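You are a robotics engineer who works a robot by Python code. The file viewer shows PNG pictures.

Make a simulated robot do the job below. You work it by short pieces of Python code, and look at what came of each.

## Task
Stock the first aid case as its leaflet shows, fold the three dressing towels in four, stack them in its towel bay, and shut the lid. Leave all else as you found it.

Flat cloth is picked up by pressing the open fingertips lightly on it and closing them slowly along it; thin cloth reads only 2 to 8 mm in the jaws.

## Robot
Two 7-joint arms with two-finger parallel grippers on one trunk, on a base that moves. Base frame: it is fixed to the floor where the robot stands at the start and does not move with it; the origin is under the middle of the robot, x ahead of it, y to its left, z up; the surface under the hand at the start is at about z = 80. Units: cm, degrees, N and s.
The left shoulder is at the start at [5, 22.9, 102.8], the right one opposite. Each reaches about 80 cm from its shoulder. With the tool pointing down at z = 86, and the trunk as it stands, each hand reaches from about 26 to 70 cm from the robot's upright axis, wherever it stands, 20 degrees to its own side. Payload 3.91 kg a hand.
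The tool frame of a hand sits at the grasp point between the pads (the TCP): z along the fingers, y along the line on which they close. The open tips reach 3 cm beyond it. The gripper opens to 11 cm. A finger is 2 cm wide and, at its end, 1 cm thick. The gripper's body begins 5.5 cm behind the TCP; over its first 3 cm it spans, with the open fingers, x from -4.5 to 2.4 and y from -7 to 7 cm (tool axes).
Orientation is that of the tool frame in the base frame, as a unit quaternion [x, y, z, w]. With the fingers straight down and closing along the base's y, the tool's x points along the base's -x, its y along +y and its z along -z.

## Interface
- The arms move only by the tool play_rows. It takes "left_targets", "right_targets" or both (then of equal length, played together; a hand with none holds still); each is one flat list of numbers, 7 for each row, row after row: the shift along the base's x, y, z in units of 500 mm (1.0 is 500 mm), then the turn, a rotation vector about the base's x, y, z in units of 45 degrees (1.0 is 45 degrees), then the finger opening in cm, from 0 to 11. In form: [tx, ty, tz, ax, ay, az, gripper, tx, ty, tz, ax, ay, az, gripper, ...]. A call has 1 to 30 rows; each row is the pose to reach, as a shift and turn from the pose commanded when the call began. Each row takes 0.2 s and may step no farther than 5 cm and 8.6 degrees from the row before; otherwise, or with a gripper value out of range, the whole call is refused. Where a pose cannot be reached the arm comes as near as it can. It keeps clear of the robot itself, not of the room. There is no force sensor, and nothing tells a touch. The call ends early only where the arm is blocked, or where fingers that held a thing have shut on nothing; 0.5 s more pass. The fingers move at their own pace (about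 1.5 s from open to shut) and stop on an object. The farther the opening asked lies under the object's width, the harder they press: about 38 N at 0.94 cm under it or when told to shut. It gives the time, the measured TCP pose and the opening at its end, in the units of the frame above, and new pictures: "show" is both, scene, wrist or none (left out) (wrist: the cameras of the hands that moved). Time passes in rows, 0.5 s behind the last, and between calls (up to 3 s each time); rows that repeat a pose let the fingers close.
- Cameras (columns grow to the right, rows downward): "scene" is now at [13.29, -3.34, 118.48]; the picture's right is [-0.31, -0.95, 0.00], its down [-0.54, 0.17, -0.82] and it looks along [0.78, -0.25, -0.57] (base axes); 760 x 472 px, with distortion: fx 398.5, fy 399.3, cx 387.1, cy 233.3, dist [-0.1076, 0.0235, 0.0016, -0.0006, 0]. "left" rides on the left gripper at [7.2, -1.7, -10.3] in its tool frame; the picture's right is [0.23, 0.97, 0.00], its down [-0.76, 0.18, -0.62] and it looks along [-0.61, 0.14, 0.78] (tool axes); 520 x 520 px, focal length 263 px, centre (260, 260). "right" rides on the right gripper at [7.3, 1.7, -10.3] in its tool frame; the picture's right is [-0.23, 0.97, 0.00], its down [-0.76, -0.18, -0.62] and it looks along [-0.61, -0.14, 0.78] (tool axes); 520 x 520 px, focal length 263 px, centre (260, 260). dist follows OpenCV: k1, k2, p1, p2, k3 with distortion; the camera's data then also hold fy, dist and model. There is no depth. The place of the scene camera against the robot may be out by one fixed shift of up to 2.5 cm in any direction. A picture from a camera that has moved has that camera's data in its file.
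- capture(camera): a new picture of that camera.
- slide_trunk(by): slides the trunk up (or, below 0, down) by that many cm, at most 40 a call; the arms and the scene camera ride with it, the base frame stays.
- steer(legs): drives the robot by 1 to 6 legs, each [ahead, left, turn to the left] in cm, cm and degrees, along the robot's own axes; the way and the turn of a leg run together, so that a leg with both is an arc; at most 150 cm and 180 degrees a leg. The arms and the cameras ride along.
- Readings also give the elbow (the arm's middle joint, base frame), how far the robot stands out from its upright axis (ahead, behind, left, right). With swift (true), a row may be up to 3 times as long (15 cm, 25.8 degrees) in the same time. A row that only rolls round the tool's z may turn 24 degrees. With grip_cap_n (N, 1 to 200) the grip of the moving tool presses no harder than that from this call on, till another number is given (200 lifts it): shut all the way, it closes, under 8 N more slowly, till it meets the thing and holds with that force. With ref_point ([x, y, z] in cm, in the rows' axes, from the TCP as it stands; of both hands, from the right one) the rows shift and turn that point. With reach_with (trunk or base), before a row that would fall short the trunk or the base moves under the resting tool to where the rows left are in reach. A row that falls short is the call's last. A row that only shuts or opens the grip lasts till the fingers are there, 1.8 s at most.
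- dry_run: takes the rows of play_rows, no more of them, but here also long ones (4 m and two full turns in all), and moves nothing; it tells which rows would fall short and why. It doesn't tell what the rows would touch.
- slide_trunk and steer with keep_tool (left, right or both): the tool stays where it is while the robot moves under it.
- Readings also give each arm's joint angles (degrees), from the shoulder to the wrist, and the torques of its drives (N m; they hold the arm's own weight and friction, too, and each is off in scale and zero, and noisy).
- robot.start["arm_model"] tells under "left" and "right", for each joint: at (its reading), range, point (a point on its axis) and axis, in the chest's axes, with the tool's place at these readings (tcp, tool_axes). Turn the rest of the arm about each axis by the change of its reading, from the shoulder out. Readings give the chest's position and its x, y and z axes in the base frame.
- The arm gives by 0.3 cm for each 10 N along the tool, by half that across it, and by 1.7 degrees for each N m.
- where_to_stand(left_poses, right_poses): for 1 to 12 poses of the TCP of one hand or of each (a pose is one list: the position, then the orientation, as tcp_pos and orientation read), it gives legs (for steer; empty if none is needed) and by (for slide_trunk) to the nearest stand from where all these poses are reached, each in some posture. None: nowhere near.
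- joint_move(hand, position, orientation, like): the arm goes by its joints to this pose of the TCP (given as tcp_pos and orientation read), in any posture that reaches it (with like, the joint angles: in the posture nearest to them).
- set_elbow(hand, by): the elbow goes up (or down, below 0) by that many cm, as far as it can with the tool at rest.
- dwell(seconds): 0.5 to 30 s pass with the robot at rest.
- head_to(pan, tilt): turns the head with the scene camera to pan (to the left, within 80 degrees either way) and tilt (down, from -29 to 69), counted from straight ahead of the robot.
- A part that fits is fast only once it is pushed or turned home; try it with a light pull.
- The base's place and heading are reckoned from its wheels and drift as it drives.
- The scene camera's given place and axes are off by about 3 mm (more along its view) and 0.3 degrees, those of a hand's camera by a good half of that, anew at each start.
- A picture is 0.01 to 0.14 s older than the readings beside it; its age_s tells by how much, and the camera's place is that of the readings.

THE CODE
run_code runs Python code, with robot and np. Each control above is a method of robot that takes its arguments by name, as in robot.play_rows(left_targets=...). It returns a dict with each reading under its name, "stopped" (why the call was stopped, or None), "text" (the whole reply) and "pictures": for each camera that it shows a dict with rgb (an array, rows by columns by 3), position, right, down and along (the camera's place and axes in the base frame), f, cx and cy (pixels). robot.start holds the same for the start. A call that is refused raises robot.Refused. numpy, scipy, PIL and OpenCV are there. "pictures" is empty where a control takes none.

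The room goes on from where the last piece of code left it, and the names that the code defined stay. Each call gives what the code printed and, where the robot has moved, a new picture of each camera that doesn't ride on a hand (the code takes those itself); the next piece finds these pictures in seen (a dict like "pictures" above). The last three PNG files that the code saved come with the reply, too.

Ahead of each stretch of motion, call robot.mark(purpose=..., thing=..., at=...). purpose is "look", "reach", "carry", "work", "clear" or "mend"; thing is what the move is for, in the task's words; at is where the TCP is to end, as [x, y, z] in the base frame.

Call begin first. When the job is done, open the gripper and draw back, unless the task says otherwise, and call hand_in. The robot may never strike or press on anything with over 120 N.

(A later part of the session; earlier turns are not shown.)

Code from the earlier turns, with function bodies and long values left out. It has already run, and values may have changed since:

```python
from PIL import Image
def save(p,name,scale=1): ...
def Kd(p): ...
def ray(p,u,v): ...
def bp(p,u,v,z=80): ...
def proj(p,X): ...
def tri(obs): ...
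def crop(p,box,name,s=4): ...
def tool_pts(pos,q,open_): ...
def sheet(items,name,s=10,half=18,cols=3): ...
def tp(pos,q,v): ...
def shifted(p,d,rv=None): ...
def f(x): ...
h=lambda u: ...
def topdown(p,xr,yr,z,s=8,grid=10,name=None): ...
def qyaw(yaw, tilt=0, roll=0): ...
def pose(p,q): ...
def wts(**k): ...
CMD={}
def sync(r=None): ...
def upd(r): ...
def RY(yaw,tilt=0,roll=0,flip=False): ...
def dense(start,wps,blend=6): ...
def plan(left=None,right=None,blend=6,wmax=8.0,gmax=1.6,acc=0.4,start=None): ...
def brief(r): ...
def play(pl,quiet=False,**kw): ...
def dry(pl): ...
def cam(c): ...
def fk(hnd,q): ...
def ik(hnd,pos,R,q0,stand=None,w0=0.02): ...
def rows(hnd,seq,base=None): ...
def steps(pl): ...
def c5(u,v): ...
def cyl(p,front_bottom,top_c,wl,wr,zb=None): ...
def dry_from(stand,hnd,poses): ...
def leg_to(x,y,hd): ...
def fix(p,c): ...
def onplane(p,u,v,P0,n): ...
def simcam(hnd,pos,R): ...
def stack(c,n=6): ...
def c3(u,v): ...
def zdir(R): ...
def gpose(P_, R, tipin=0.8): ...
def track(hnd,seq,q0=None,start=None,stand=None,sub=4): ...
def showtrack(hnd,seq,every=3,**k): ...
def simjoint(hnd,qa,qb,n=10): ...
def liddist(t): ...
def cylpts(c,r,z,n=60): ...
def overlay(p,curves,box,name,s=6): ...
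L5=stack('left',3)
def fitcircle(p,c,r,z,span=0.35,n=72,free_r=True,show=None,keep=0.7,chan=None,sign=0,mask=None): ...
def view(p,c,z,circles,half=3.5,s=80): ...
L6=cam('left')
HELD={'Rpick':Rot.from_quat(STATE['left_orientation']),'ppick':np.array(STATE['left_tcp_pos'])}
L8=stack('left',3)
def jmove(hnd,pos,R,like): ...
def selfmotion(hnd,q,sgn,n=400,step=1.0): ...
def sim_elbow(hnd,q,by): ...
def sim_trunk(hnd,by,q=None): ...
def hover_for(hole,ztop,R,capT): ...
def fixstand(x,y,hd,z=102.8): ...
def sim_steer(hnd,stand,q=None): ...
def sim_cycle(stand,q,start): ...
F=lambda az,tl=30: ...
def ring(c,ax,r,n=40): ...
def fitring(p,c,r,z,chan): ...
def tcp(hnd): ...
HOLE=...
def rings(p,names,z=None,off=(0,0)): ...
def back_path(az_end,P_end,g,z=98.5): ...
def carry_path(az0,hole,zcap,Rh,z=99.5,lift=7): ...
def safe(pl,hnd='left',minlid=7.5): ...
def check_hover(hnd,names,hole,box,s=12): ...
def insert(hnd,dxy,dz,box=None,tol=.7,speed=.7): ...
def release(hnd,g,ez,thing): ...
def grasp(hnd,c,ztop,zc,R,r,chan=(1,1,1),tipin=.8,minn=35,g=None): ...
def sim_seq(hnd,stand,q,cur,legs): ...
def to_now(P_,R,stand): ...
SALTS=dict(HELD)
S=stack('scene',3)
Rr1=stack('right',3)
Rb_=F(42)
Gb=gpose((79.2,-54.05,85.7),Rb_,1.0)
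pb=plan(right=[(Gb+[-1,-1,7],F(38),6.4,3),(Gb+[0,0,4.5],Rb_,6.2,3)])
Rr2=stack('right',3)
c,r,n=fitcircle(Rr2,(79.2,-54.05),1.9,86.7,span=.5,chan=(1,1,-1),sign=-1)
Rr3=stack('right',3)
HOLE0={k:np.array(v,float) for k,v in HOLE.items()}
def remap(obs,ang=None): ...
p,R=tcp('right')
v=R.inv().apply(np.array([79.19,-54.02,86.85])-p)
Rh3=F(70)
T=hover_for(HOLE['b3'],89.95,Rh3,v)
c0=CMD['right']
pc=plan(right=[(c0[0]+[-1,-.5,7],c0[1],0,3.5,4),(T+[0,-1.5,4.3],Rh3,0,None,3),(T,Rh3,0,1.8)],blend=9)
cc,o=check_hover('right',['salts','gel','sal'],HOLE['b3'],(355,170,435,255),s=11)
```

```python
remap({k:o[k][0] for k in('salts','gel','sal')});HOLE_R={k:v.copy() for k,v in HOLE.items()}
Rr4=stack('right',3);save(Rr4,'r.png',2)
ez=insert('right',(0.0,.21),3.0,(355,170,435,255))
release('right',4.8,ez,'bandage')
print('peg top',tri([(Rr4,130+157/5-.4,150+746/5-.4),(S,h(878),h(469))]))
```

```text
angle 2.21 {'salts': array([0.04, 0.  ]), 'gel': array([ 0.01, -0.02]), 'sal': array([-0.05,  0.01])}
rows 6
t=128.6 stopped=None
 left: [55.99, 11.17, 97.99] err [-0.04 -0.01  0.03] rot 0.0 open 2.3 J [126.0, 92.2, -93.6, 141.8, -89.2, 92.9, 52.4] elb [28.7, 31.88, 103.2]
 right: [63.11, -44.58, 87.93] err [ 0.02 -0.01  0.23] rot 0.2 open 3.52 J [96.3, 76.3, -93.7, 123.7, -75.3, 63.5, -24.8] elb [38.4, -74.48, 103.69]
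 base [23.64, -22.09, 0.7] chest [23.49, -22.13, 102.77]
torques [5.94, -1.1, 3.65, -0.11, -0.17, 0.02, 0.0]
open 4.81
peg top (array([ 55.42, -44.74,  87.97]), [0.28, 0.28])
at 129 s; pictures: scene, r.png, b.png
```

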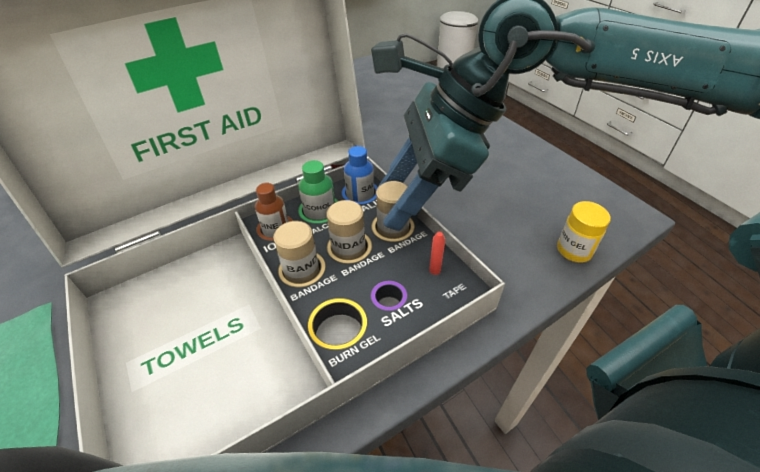

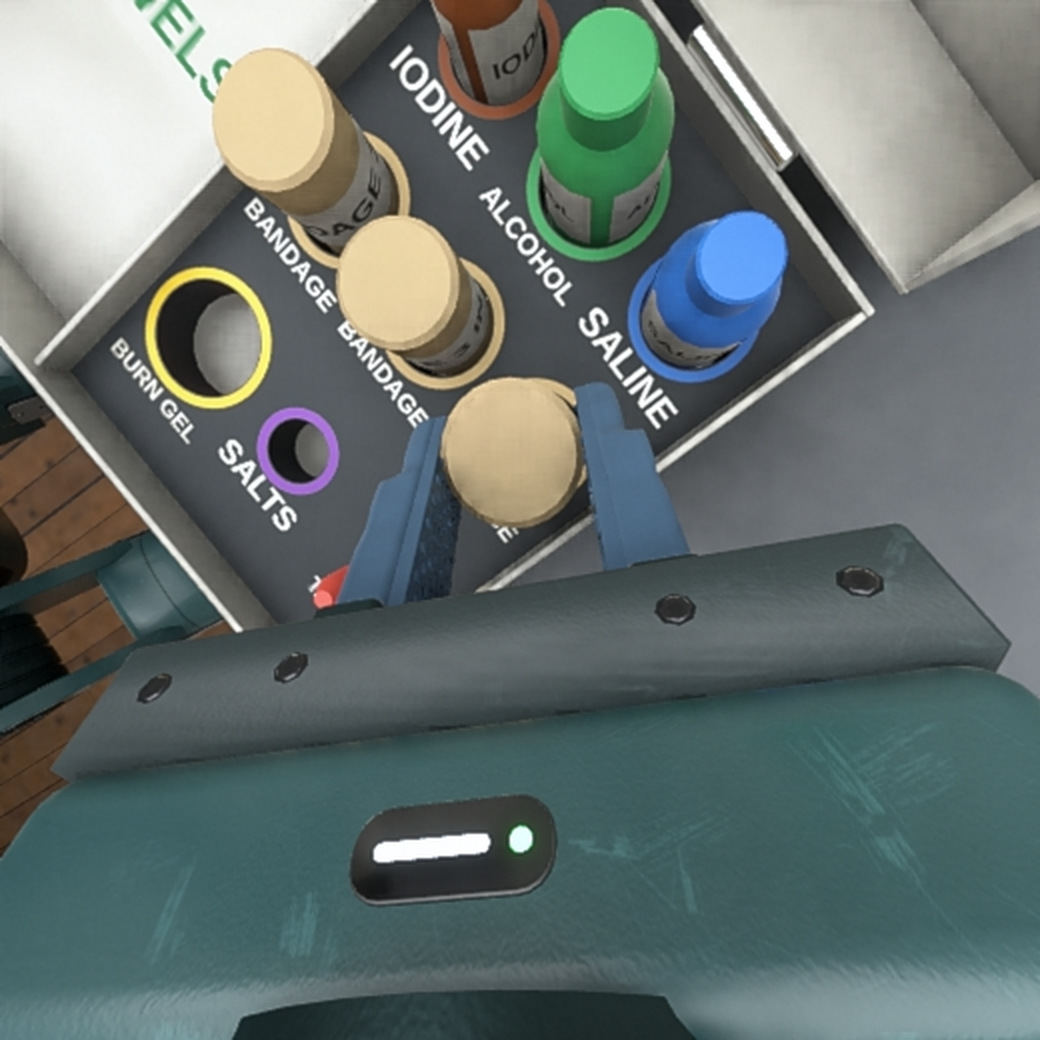

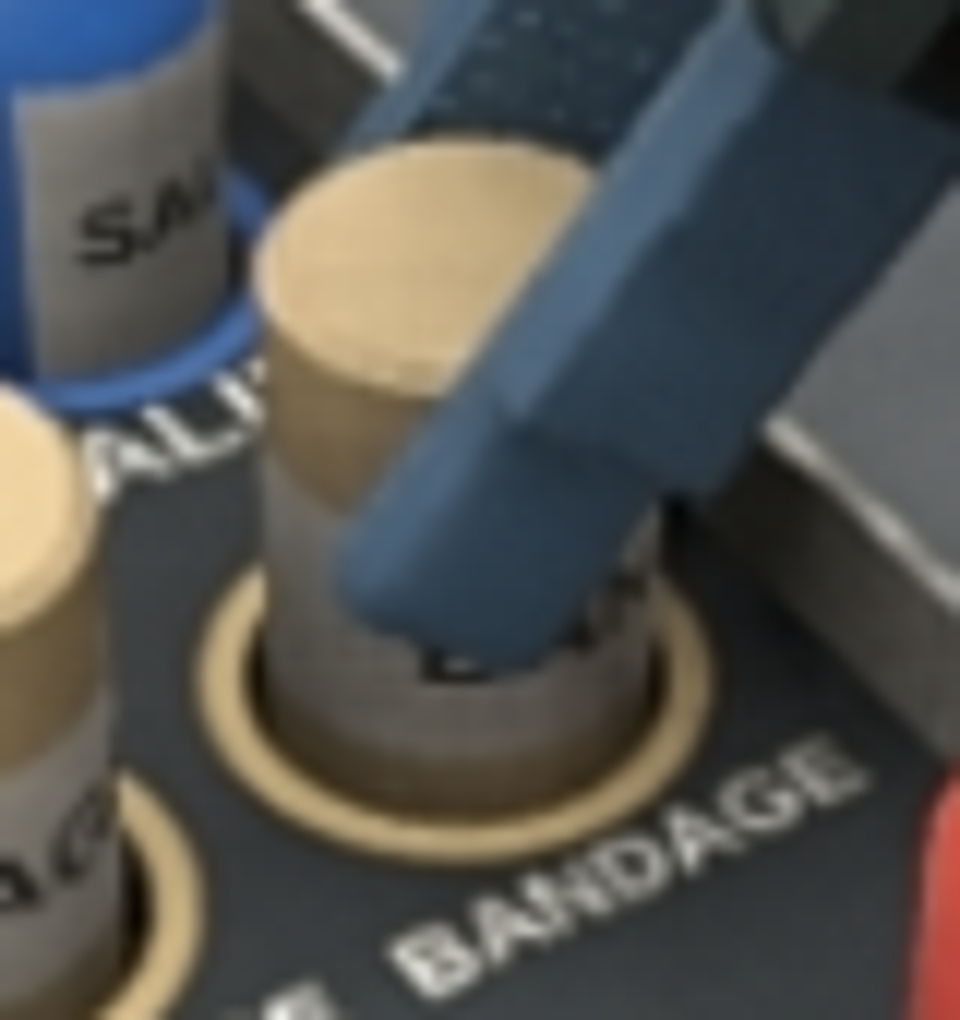

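```python
Rsh=F(-62);Ts=hover_for(HOLE['salts'],90.6,Rsh,SALTS['capT'])+np.array([-1.0,2.0,0])
Rg=F(85);Gg=gpose((51.5,-63.5,85.3),Rg,.9);c0=CMD['right']
pp=plan(left=[((58.5,-4,98),F(-18),0),((57,-22,97.5),F(-45),0),(Ts+[0,1,3],Rsh,0,None,3),(Ts,Rsh,0,2)],
        right=[(c0[0]+[0,-1,6.5],c0[1],4.8,None,3),((56,-57,95),F(80),7),(Gg+[0,0,5.5],Rg,7,None,2),(Gg+[0,0,4.5],Rg,7)],blend=8)
safe(pp,'left');safe(pp,'right')
robot.mark(purpose="carry", thing="salts", at=list(hover_for(HOLE['salts'],87,Rsh,SALTS['capT'])))
play(pp)
L=stack('left',3);save(L,'l.png',2);Rr5=stack('right',3);save(Rr5,'r.png',2)
ZI=82.05
o=rings(L,['salts','b3','b2'])
p,R=tcp('left');C=p+R.apply(SALTS['capT']);print(C,fitcircle(L,C,1.08,C[2],chan=(1,1,1),sign=-1))
topdown(L,(48,68),(-52,-30),ZI,s=40,grid=2,name='a.png')
```

```text
model end q [111.   3. -95. 117. -98.  59.  58.] elb [ 57.   1. 114.] elb zmin 104 lid 22.1 maxerr 0.02 every row is in reach
model end q [103. 109. -90. 114. -59.  96. -74.] elb [ 21. -75. 101.] elb zmin 101 lid 20.5 maxerr 0.02 every row is in reach
rows 13
t=132.3 stopped=None
 left: [53.34, -35.86, 91.43] err [-0.02 -0.07  0.03] rot 0.2 open 2.3 J [110.1, 3.1, -94.3, 117.0, -99.0, 60.1, 58.1] elb [57.49, 0.9, 113.3]
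 right: [51.42, -64.58, 91.59] err [ 0.01 -0.03 -0.03] rot 0.2 open 7.04 J [101.8, 108.6, -88.4, 113.8, -59.0, 96.0, -74.0] elb [21.29, -75.09, 101.19]
 base [23.64, -22.09, 0.7] chest [23.53, -22.14, 102.76]
  salts [ 54.96 -39.1 ] 1.8 48 d [ 0.3  -0.41]
  b3 [ 63.6  -44.09] 2.51 49 d [ 0.2  -0.58]
  b2 [ 63.   -38.24] 2.51 48 d [ 0.32 -0.58]
[ 53.65 -36.76  90.64] (array([ 53.74, -36.74]), np.float64(1.0892326559752445), 55)
at 132 s; pictures: scene, l.png, r.png, a.png
```

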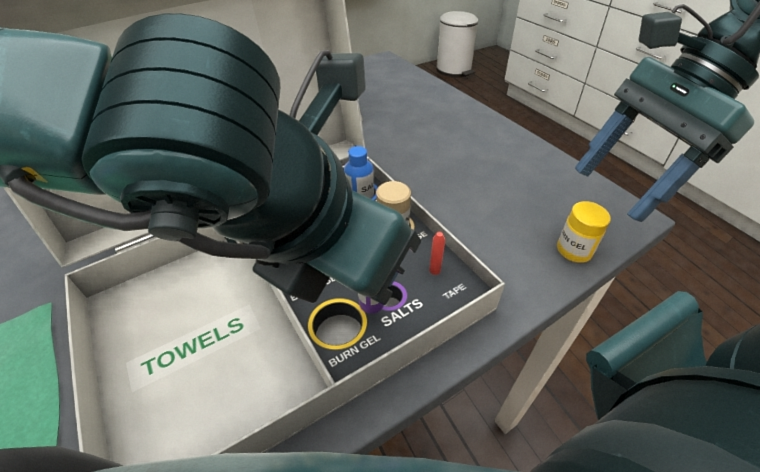

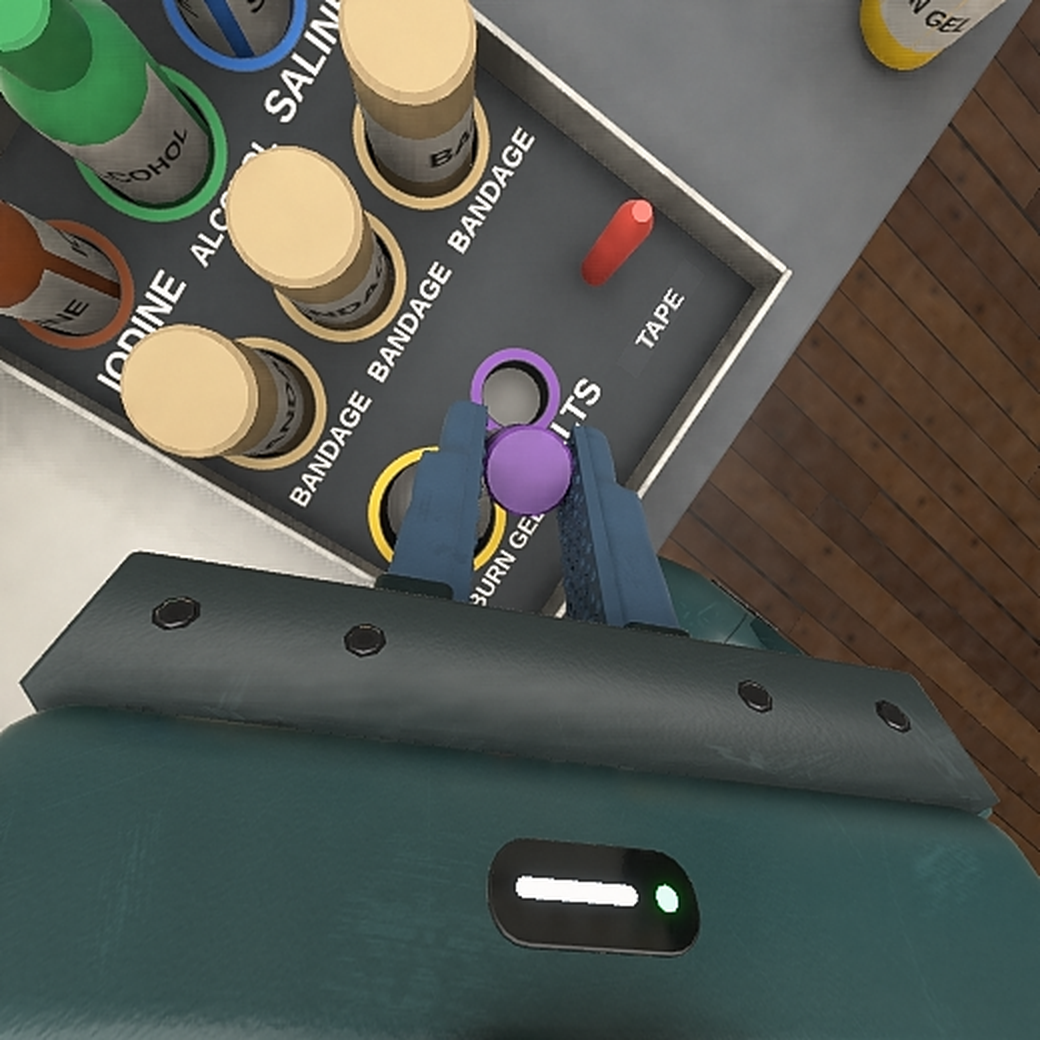

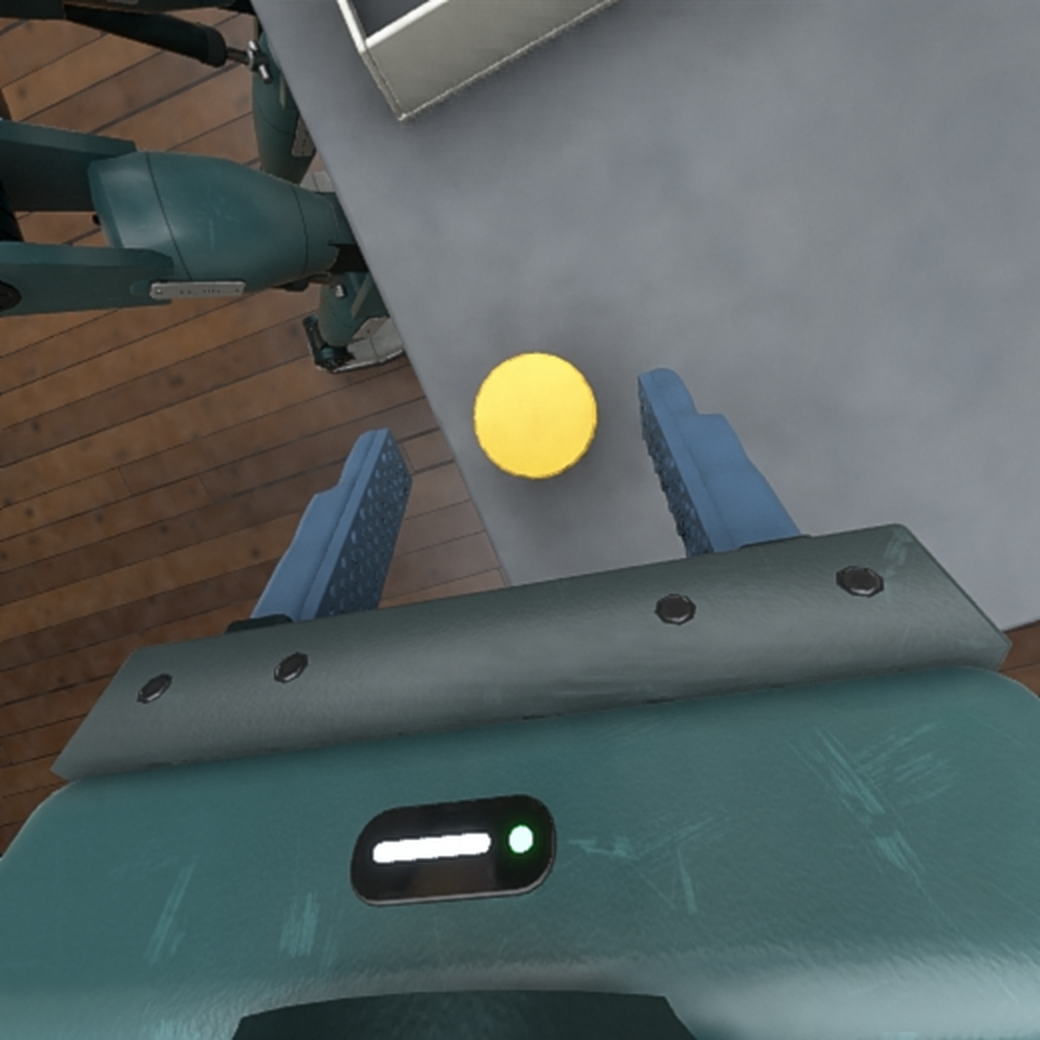

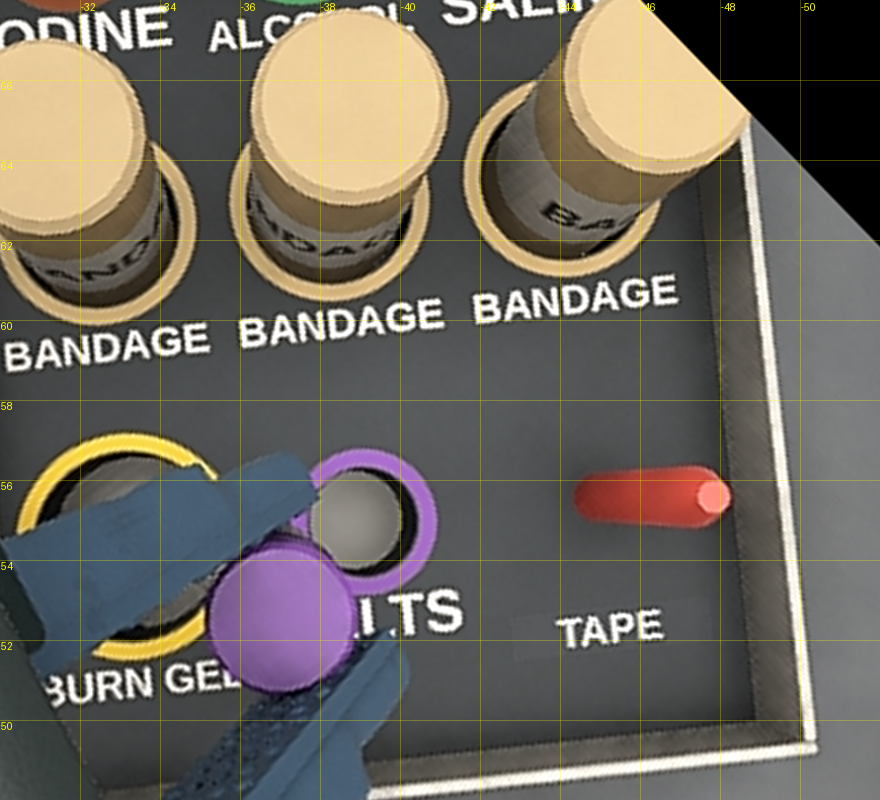

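```python
remap({k:o[k][0] for k in('salts','b3','b2')});HOLE['salts']=o['salts'][0];HOLE_L={k:v.copy() for k,v in HOLE.items()}
Lpeg=L;print('peg',HOLE['peg'],L['position'])
HELD.update(SALTS);HELD['capT']=R.inv().apply(np.array([53.74,-36.74,C[2]])-p)
T=hover_for(HOLE['salts'],89.7,Rsh,HELD['capT'])+[0.02,.06,0]
play(plan(left=[(T,Rsh,0,1.2)]))
cc,o=check_hover('left',['b2','b3','gel'],HOLE['salts'],(355,250,425,330))
```

```text
angle 1.03 {'salts': array([ 0., -0.]), 'b3': array([-0., -0.]), 'b2': array([-0.  ,  0.01])}
peg [ 55.56 -44.96] [ 55.65 -36.29 103.94]
rows 4
t=133.4 stopped=None
 left: [54.62, -38.19, 90.5] err [ 0.04 -0.03  0.  ] rot 0.1 open 2.3 J [109.1, -0.8, -95.8, 111.1, -99.2, 58.7, 56.1] elb [57.61, -1.31, 112.69]
 right: [51.44, -64.57, 91.59] err [ 0.03 -0.02 -0.03] rot 0.3 open 7.04 J [101.8, 108.6, -88.5, 113.9, -59.0, 95.9, -74.0] elb [21.29, -75.09, 101.19]
 base [23.64, -22.09, 0.7] chest [23.55, -22.15, 102.81]
cap pred [ 55.02 -39.07  89.71] seen (array([ 55.  , -39.11]), np.float64(1.0883804364189786), 51) to hole [-0.04  0.01]
  b2 [ 63.01 -38.23] 2.5 46 d [0.01 0.01]
  b3 [ 63.62 -44.11] 2.51 47 d [ 0.02 -0.01]
  gel [ 54.36 -33.23] 2.81 28 d [-0.01  0.01]
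at 133 s; pictures: scene, b.png, a.png
```

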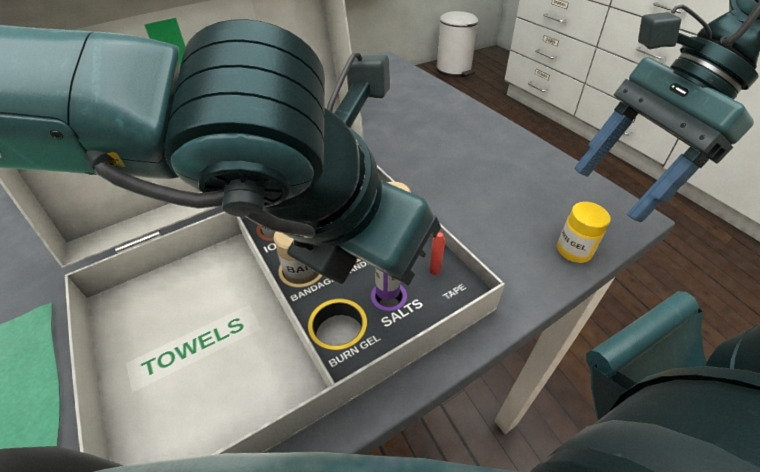

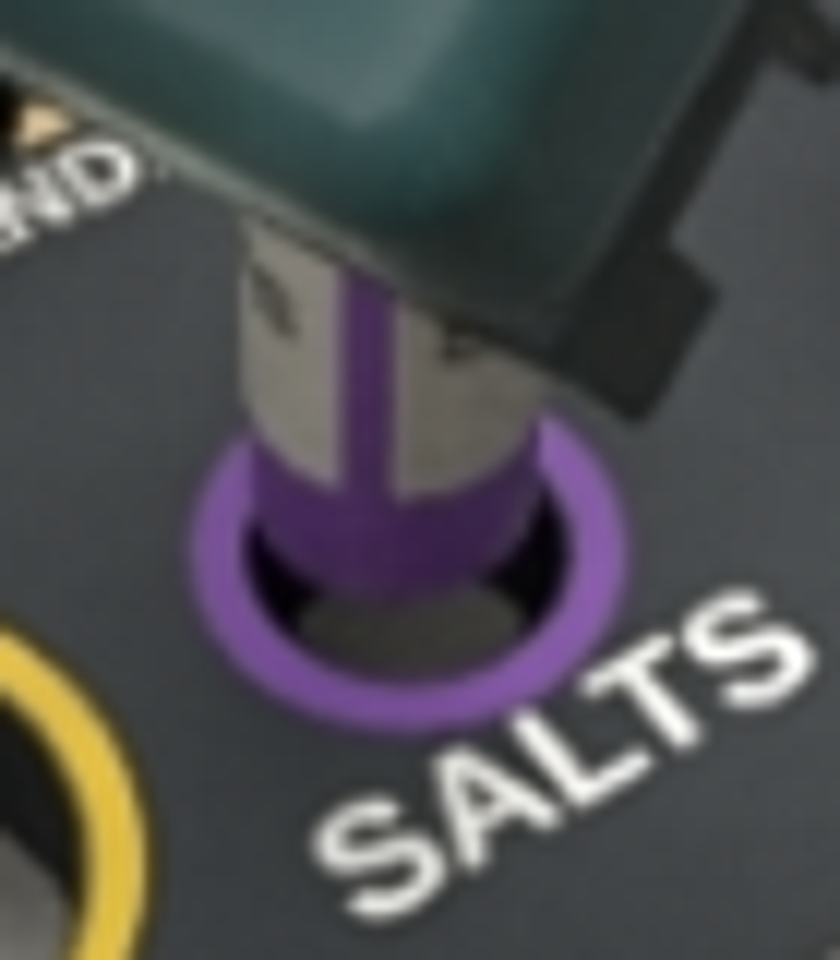

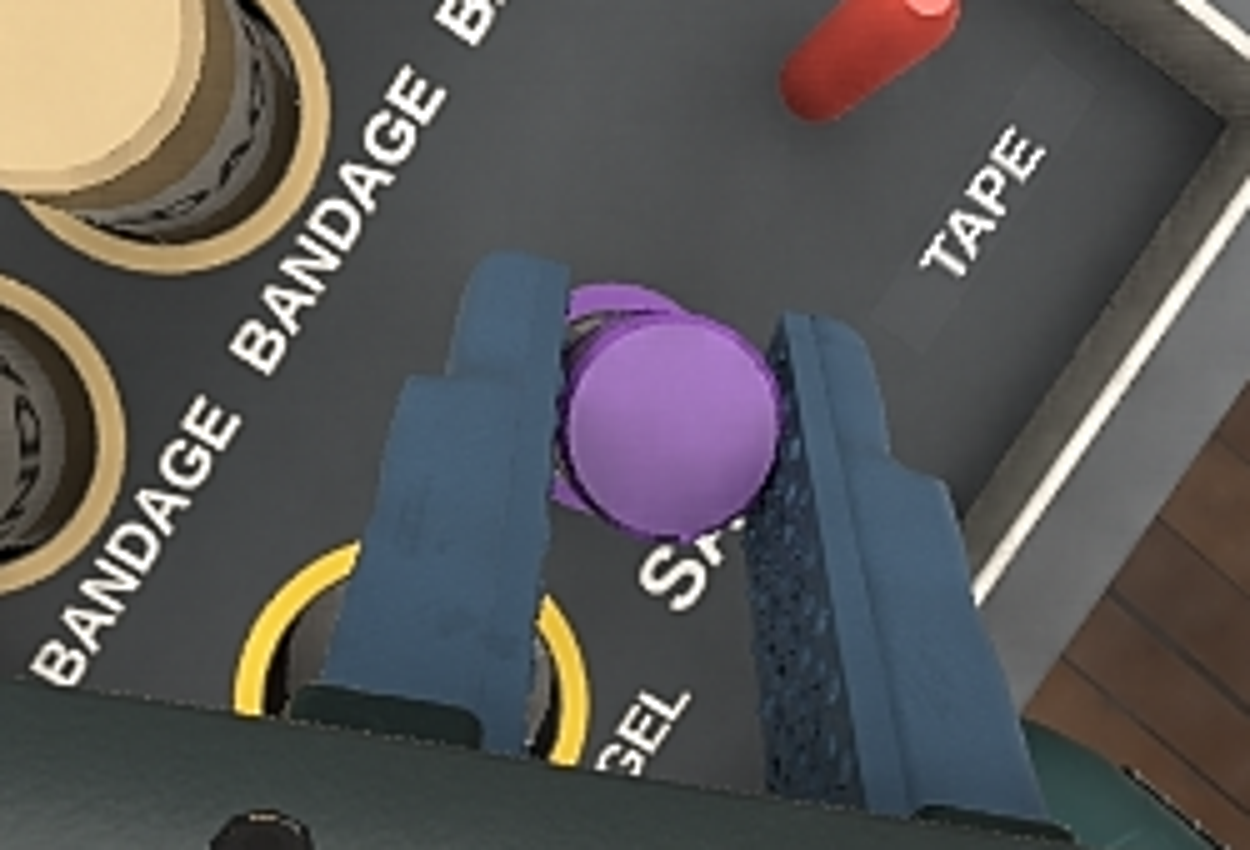

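```python
ez=insert('left',(-.12,-.04),2.9,(355,250,425,330))
release('left',3.8,ez,'salts')
Rr5=stack('right',3)
X,e=tri([(Rr5,h(535),h(415)),(S,h(1182),h(428))]);print(X,e)
for zz in(85.4,85.8,86.2):print(zz,fitcircle(Rr5,bp(Rr5,h(535),h(415),zz),2.2,zz,chan=(1,1,-2),sign=-1))
print('table edge',bp(Rr5,h(252),h(0),79.8),bp(Rr5,h(510),h(582),79.8))
```

```text
rows 6
t=135.0 stopped=None
 left: [54.52, -38.21, 87.8] err [ 0.06 -0.01  0.2 ] rot 0.4 open 2.3 J [106.6, -1.6, -99.0, 111.8, -104.3, 57.0, 58.8] elb [57.99, -1.7, 111.4]
 right: [51.42, -64.55, 91.62] err [ 0.01 -0.    0.  ] rot 0.3 open 7.04 J [101.8, 108.6, -88.5, 113.9, -59.0, 95.8, -74.0] elb [21.29, -75.09, 101.19]
 base [23.64, -22.09, 0.7] chest [23.53, -22.13, 102.82]
torques [9.25, 0.89, 5.16, -1.2, 0.13, -0.26, 0.04]
open 3.8
[ 51.8  -62.79  86.43] [0.36, 0.36]
85.4 (array([ 51.98, -62.61]), np.float64(2.1740993635690984), 71)
85.8 (array([ 52.01, -62.63]), np.float64(2.127005736400424), 70)
86.2 (array([ 52.04, -62.66]), np.float64(2.079348702112157), 72)
table edge [ 44.83 -41.99  79.8 ] [ 48.25 -69.55  79.8 ]
at 136 s; pictures: scene, b.png
```

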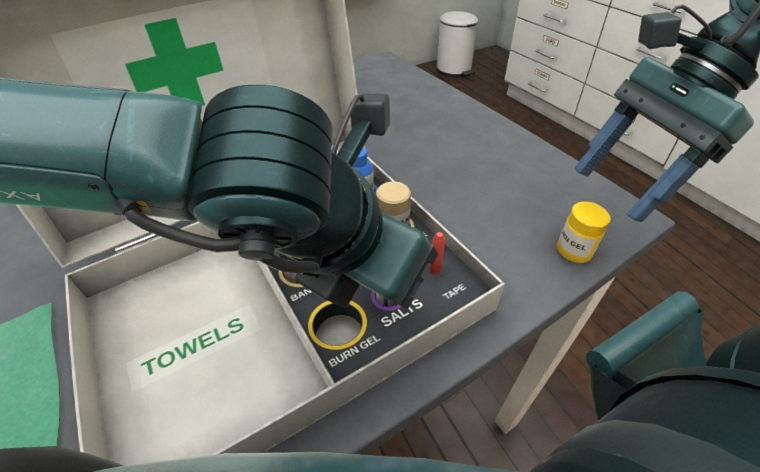

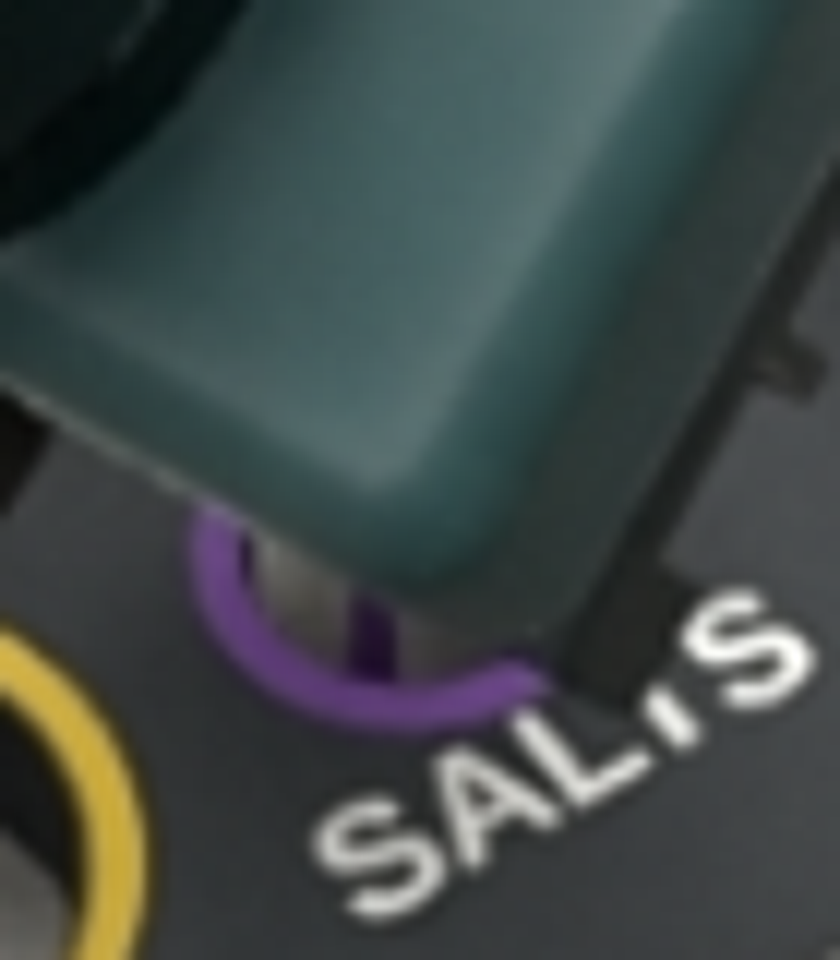

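```python
cg=np.array([52.01,-62.63]);Gg=gpose((*cg,85.5),Rg,.8);c0=CMD['left']
pp=plan(left=[(c0[0]+[-.3,.6,6],c0[1],3.8,3.5,4),((57,-21,98),F(-45),6),((62,-3,98),F(-25),7)],right=[(Gg+[0,0,3],Rg,7),(Gg+[0,0,1],Rg,7),(Gg,Rg,7)],blend=8)
safe(pp,'left');safe(pp,'right')
robot.mark(purpose="reach", thing="burn gel", at=list(Gg))
play(pp)
L=cam('right');c2,r2,n=fitcircle(L,cg,2.13,85.75,chan=(1,1,-2),sign=-1);print(c2,r2,n)
assert n>35 and np.linalg.norm(c2-cg)<.3
play({'right':[(Gg,Rg,0)]})
L=stack('right',3);save(L,'r.png',2);c3_,r3,n=fitcircle(L,c2,r2,85.75,chan=(1,1,-2),sign=-1);print(c3_,r3,n)
p,R=tcp('right');HELD.update(capT=R.inv().apply(np.array([*c3_,85.75])-p),r=r3,chan=(1,1,-2));print(HELD['capT'])
def old2new(P_,H):
    a=HOLE0['salts'];th=np.arctan2(*(H['sal']-H['gel'])[::-1])-np.arctan2(*(HOLE0['sal']-HOLE0['gel'])[::-1]);M=np.array([[np.cos(th),-np.sin(th)],[np.sin(th),np.cos(th)]])
    return M@(np.array(P_[:2])-a)+H['salts']
t1=old2new((98.32,-3.14),HOLE_L);print('tape1',t1,old2new((98.32,-3.14),HOLE_R),'lid L',old2new((72.5,-9.8),HOLE_L))
```

```text
model end q [118.  65. -94. 134. -87.  76.  46.] elb [ 41.  28. 110.] elb zmin 110 lid 20.8 maxerr 0.02 every row is in reach
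model end q [ 99. 109. -95. 115. -62.  88. -77.] elb [ 21. -75. 101.] elb zmin 101 lid 38.0 maxerr 0.01 every row is in reach
rows 11
t=138.2 stopped=None
 left: [61.98, -2.94, 97.94] err [-0.02  0.06 -0.06] rot 0.2 open 7.04 J [118.7, 64.8, -94.1, 133.7, -87.2, 75.8, 45.7] elb [41.19, 28.2, 109.82]
 right: [51.92, -63.72, 87.42] err [0.01 0.01 0.01] rot 0.2 open 7.04 J [101.0, 108.9, -95.8, 115.6, -62.2, 88.8, -76.4] elb [21.19, -74.99, 101.01]
 base [23.64, -22.09, 0.7] chest [23.55, -22.15, 102.72]
[ 51.99 -62.6 ] 2.1244034432365515 72
rows 1
t=139.4 stopped=None
 left: [61.99, -3.03, 97.95] err [-0.01 -0.03 -0.05] rot 0.3 open 7.04 J [118.7, 64.5, -94.2, 133.7, -87.3, 75.9, 45.9] elb [41.3, 28.11, 109.9]
 right: [51.92, -63.72, 87.41] err [0.01 0.01 0.  ] rot 0.2 open 4.16 J [101.0, 108.9, -95.8, 115.6, -62.2, 88.7, -76.4] elb [21.19, -74.99, 101.01]
 base [23.64, -22.09, 0.7] chest [23.55, -22.16, 102.72]
[ 52.06 -62.61] 2.1163926641691693 70
[0.15 0.04 2.  ]
tape1 [97.92 -1.8 ] [96.84 -0.52] lid L [72.22 -8.93]
at 139 s; pictures: scene, r.png
```

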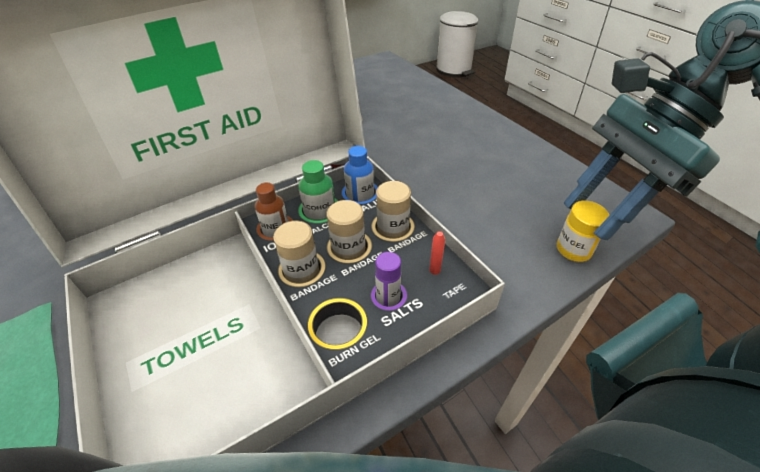

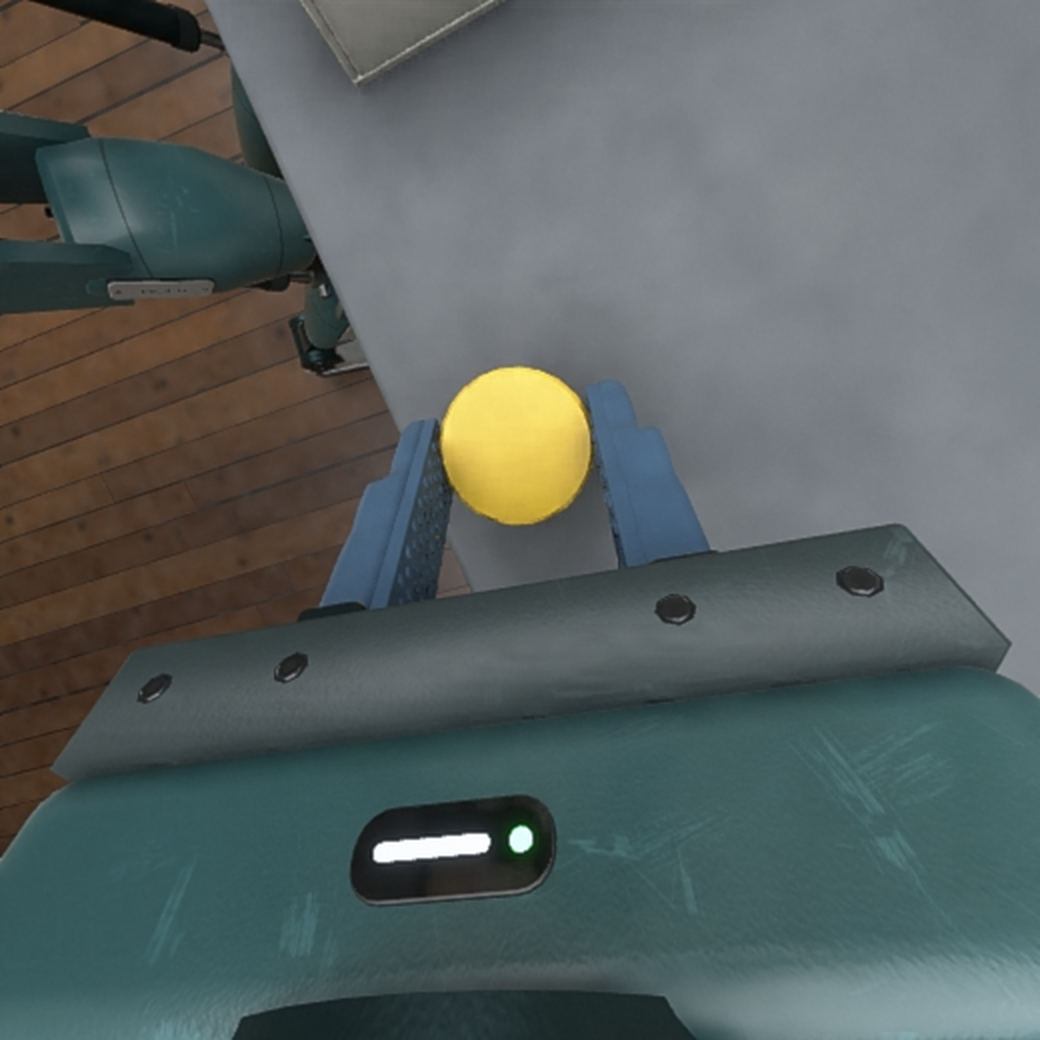

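```python
HOLE.update({k:v.copy() for k,v in HOLE_R.items()});ZI=82.15
Rgh=F(92);T=hover_for(HOLE['gel'],88.85,Rgh,HELD['capT']);c0=CMD['right']
Rt1=F(-25,40);Gt1=gpose((97.5,-1.3,81.1),Rt1,.8)
pp=plan(right=[(c0[0]+[0,1,9],Rg,0,3.5,5),((53.5,-48,97.3),Rgh,0),(T+[0,0,6.8],Rgh,0,None,2.5),(T,Rgh,0,2)],
        left=[((68,2,97.5),F(-22,32),7),((80,4,95),F(-22,36),7),((90,2,92),Rt1,7),(Gt1+[0,0,5.5],Rt1,7)],blend=8)
safe(pp,'left');safe(pp,'right')
robot.mark(purpose="carry", thing="burn gel", at=list(T-[0,0,2.8]))
play(pp)
cc,o=check_hover('right',['salts','b1','b2'],HOLE['gel'],(298,270,378,355),s=11)
Lt=stack('left',3);save(Lt,'l.png',2)
```

```text
model end q [ 92.  27. -95.  50. -83.  48.  -5.] elb [ 57.  14. 104.] elb zmin 104 lid 14.0 maxerr 0.02 every row is in reach
model end q [100.  64. -91. 138. -71.  64. -20.] elb [ 44. -72. 105.] elb zmin 101 lid 24.8 maxerr 0.02 every row is in reach
rows 13
t=142.4 stopped=None
 left: [96.23, -0.75, 88.23] err [ 0.01 -0.05 -0.06] rot 0.1 open 7.04 J [91.7, 27.3, -94.3, 49.8, -83.6, 48.4, -4.5] elb [56.59, 13.59, 103.59]
 right: [53.92, -34.02, 90.48] err [-0.03 -0.05 -0.03] rot 0.1 open 4.16 J [99.5, 64.1, -90.5, 137.5, -71.3, 63.9, -19.8] elb [44.31, -71.8, 105.4]
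 base [23.64, -22.09, 0.7] chest [23.54, -22.17, 102.87]
cap pred [ 53.91 -32.89  88.82] seen (array([ 53.92, -32.88]), np.float64(2.114180160091041), 58) to hole [0.02 0.03]
  salts [ 54.68 -38.73] 1.79 33 d [ 0.02 -0.04]
  b1 [ 62.04 -31.91] 2.54 46 d [ 0.08 -0.1 ]
  b2 [ 62.78 -37.81] 2.55 33 d [ 0.1  -0.14]
at 142 s; pictures: scene, b.png, a.png, l.png
```

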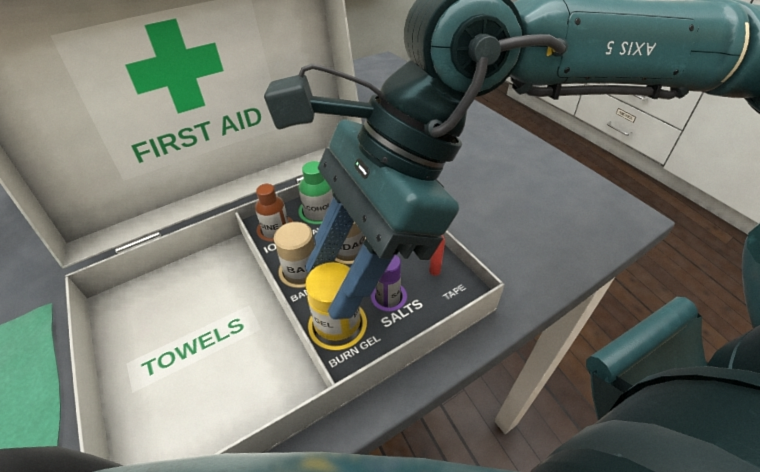

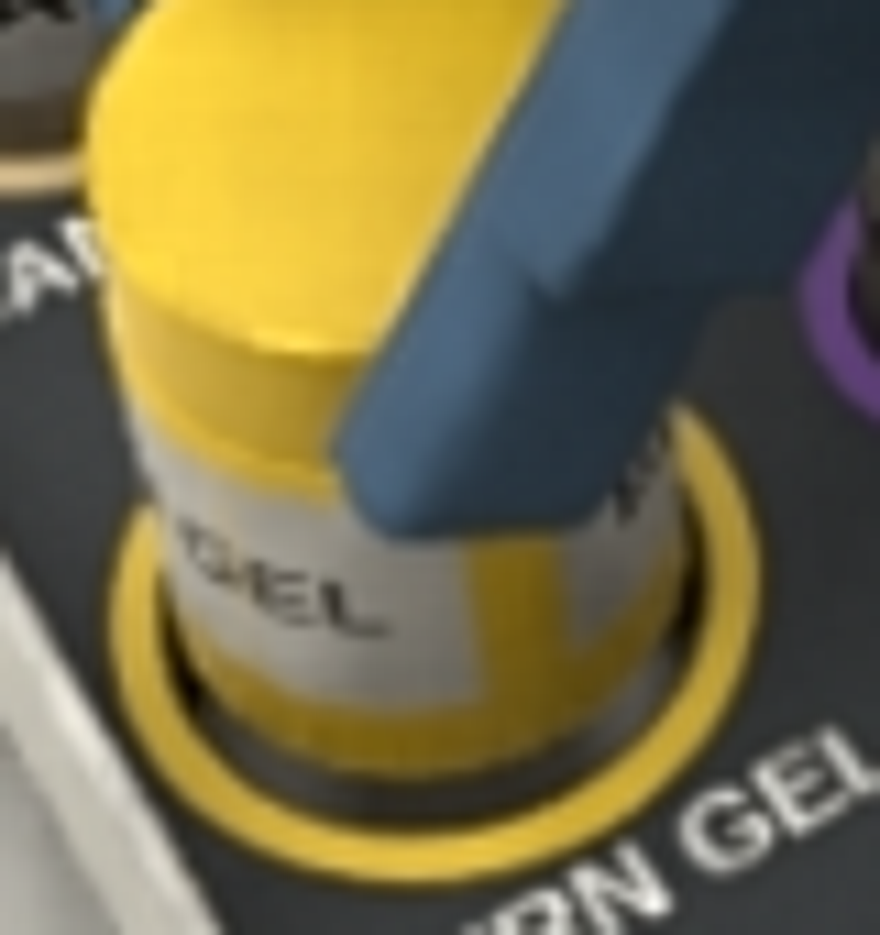

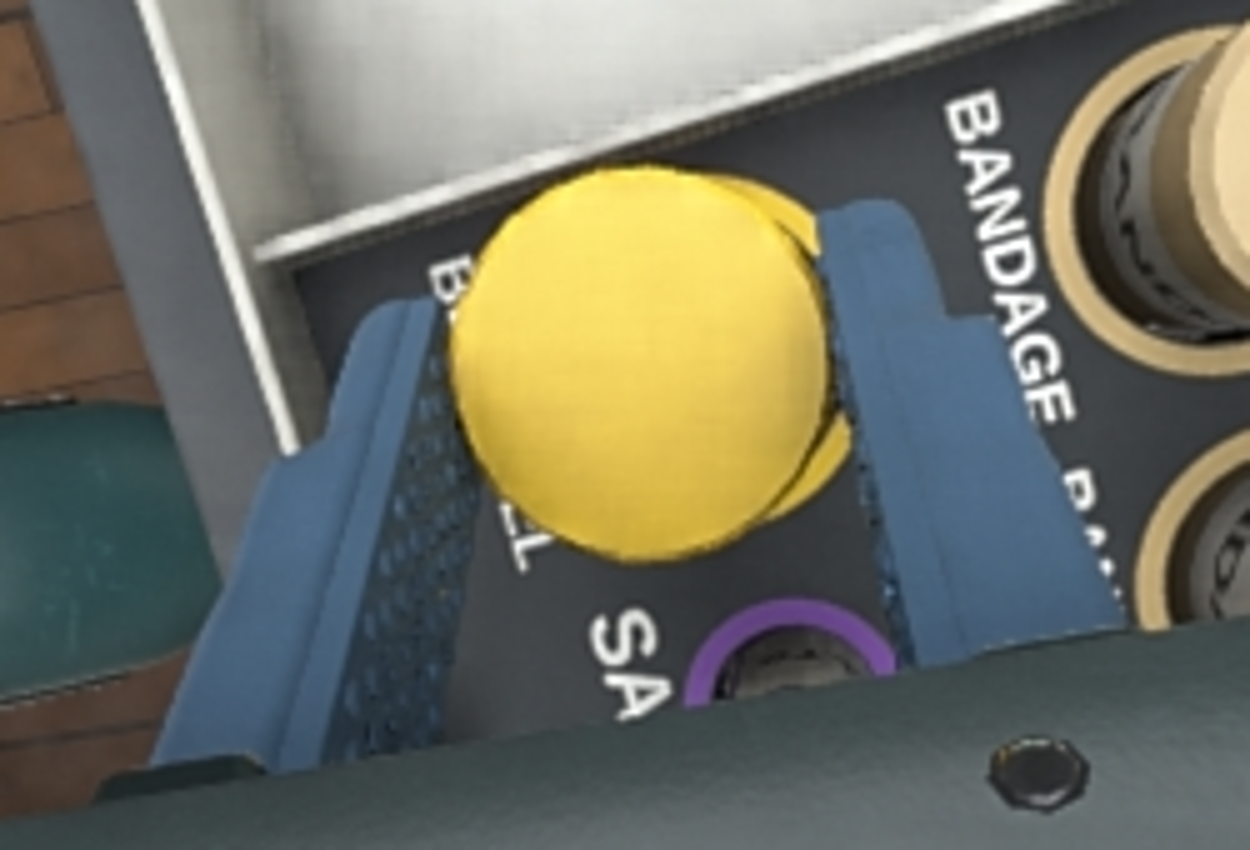

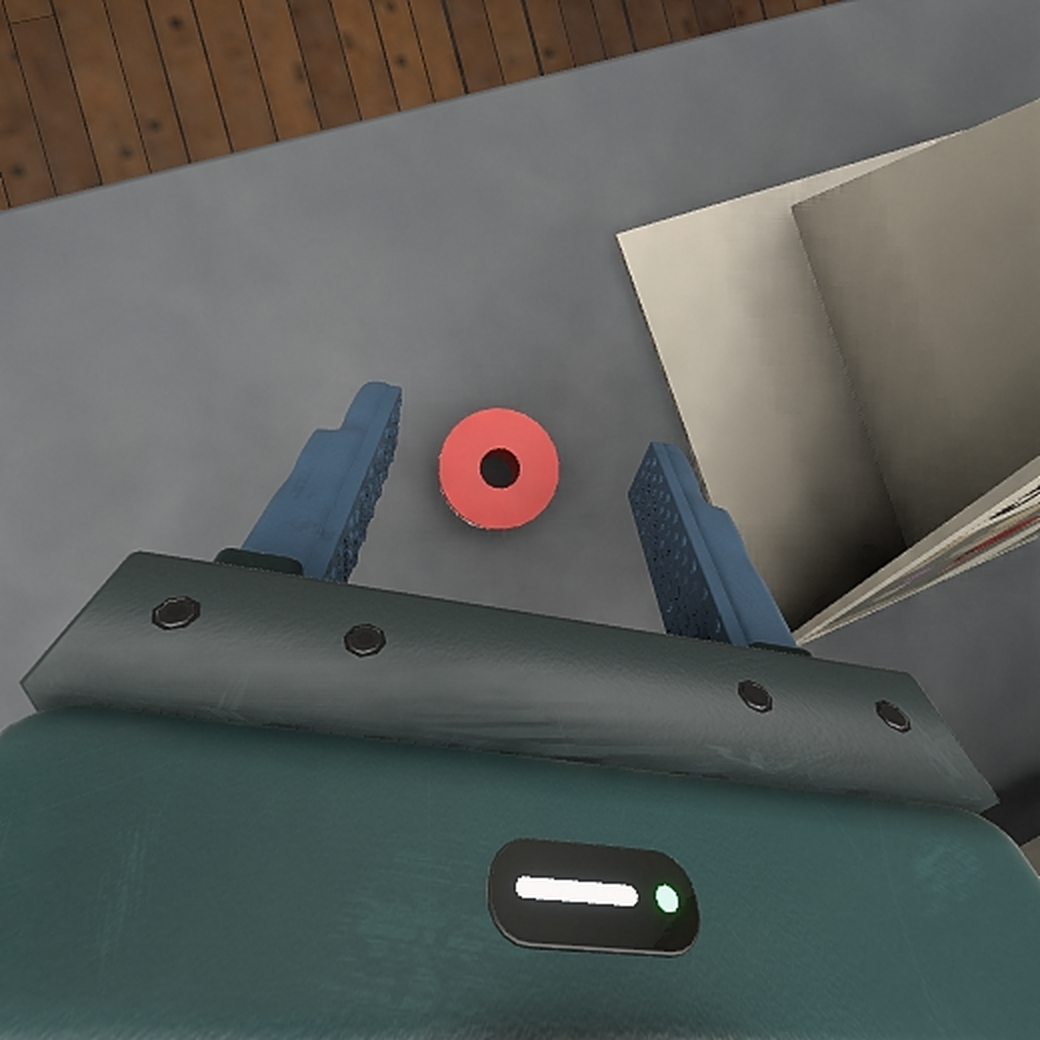

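```python
ez=insert('right',(.07,-.05),2.9,(298,270,378,355))
release('right',5.4,ez,'burn gel')
def multi(views,c0,r,zs,chan=(2,-1,-1),mask=None,span=.3):
    for zz in zs:
        o=[fitcircle(p,bp(p,*uv,zz),r,zz,chan=chan,sign=-1,span=span) for p,uv in views]
        print(zz,[(a[0].round(2).tolist(),round(a[1],2),a[2]) for a in o])
multi([(L5,(h(800),h(246))),(L6,(h(877),h(208))),(L8,(h(684),h(87)))],None,2.1,(81.4,81.7,82.0))
multi([(Rr1,(h(278),h(265))),(Rr2,(h(382),h(258))),(Rr3,(h(331),h(213)))],None,2.1,(81.7,82.0,82.3))
c1=fitcircle(L6,bp(L6,h(877),h(208),81.7),2.1,81.7,chan=(2,-1,-1),sign=-1)[0]
c2=fitcircle(Rr3,bp(Rr3,h(331),h(213),82.0),2.1,82.0,chan=(2,-1,-1),sign=-1)[0]
a=overlay(L6,[cylpts(c1,2.1,81.7),cylpts(c1,2.1,79.6)],(380,60,480,160),None,7);b=overlay(Rr3,[cylpts(c2,2.1,82.0),cylpts(c2,2.1,79.8)],(125,60,225,160),None,7)
im=Image.new('RGB',(1400,700));im.paste(a,(0,0));im.paste(b,(700,0));im.save('a.png')
```

```text
rows 6
t=143.8 stopped=None
 left: [96.19, -0.72, 88.28] err [-0.03 -0.02 -0.01] rot 0.0 open 7.04 J [91.8, 27.4, -94.4, 50.0, -83.8, 48.3, -4.3] elb [56.5, 13.7, 103.6]
 right: [53.98, -33.99, 87.82] err [-0.04  0.03  0.21] rot 0.2 open 4.16 J [95.6, 64.3, -92.9, 137.9, -76.4, 61.2, -20.6] elb [44.31, -71.89, 104.31]
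 base [23.64, -22.09, 0.7] chest [23.52, -22.15, 102.87]
torques [6.5, 0.2, 3.33, -0.31, -0.16, -0.27, -0.03]
open 5.36
81.4 [([98.32, -3.19], np.float64(2.24), 62), ([98.32, -3.29], np.float64(2.23), 71), ([98.35, -3.21], np.float64(2.23), 56)]
81.7 [([98.25, -2.99], np.float64(2.21), 62), ([98.23, -3.04], np.float64(2.19), 69), ([98.23, -3.04], np.float64(2.2), 55)]
82.0 [([98.17, -2.76], np.float64(2.18), 62), ([98.14, -2.78], np.float64(2.16), 71), ([98.08, -2.88], np.float64(2.18), 55)]
81.7 [([82.5, -44.33], np.float64(2.3), 34), ([82.53, -44.26], np.float64(2.25), 43), ([82.53, -44.09], np.float64(2.25), 52)]
82.0 [([82.42, -44.51], np.float64(2.27), 33), ([82.5, -44.42], np.float64(2.22), 42), ([82.5, -44.28], np.float64(2.21), 53)]
82.3 [([82.34, -44.69], np.float64(2.25), 36), ([82.47, -44.54], np.float64(2.2), 46), ([82.47, -44.46], np.float64(2.17), 55)]
at 144 s; pictures: scene, b.png, a.png
```

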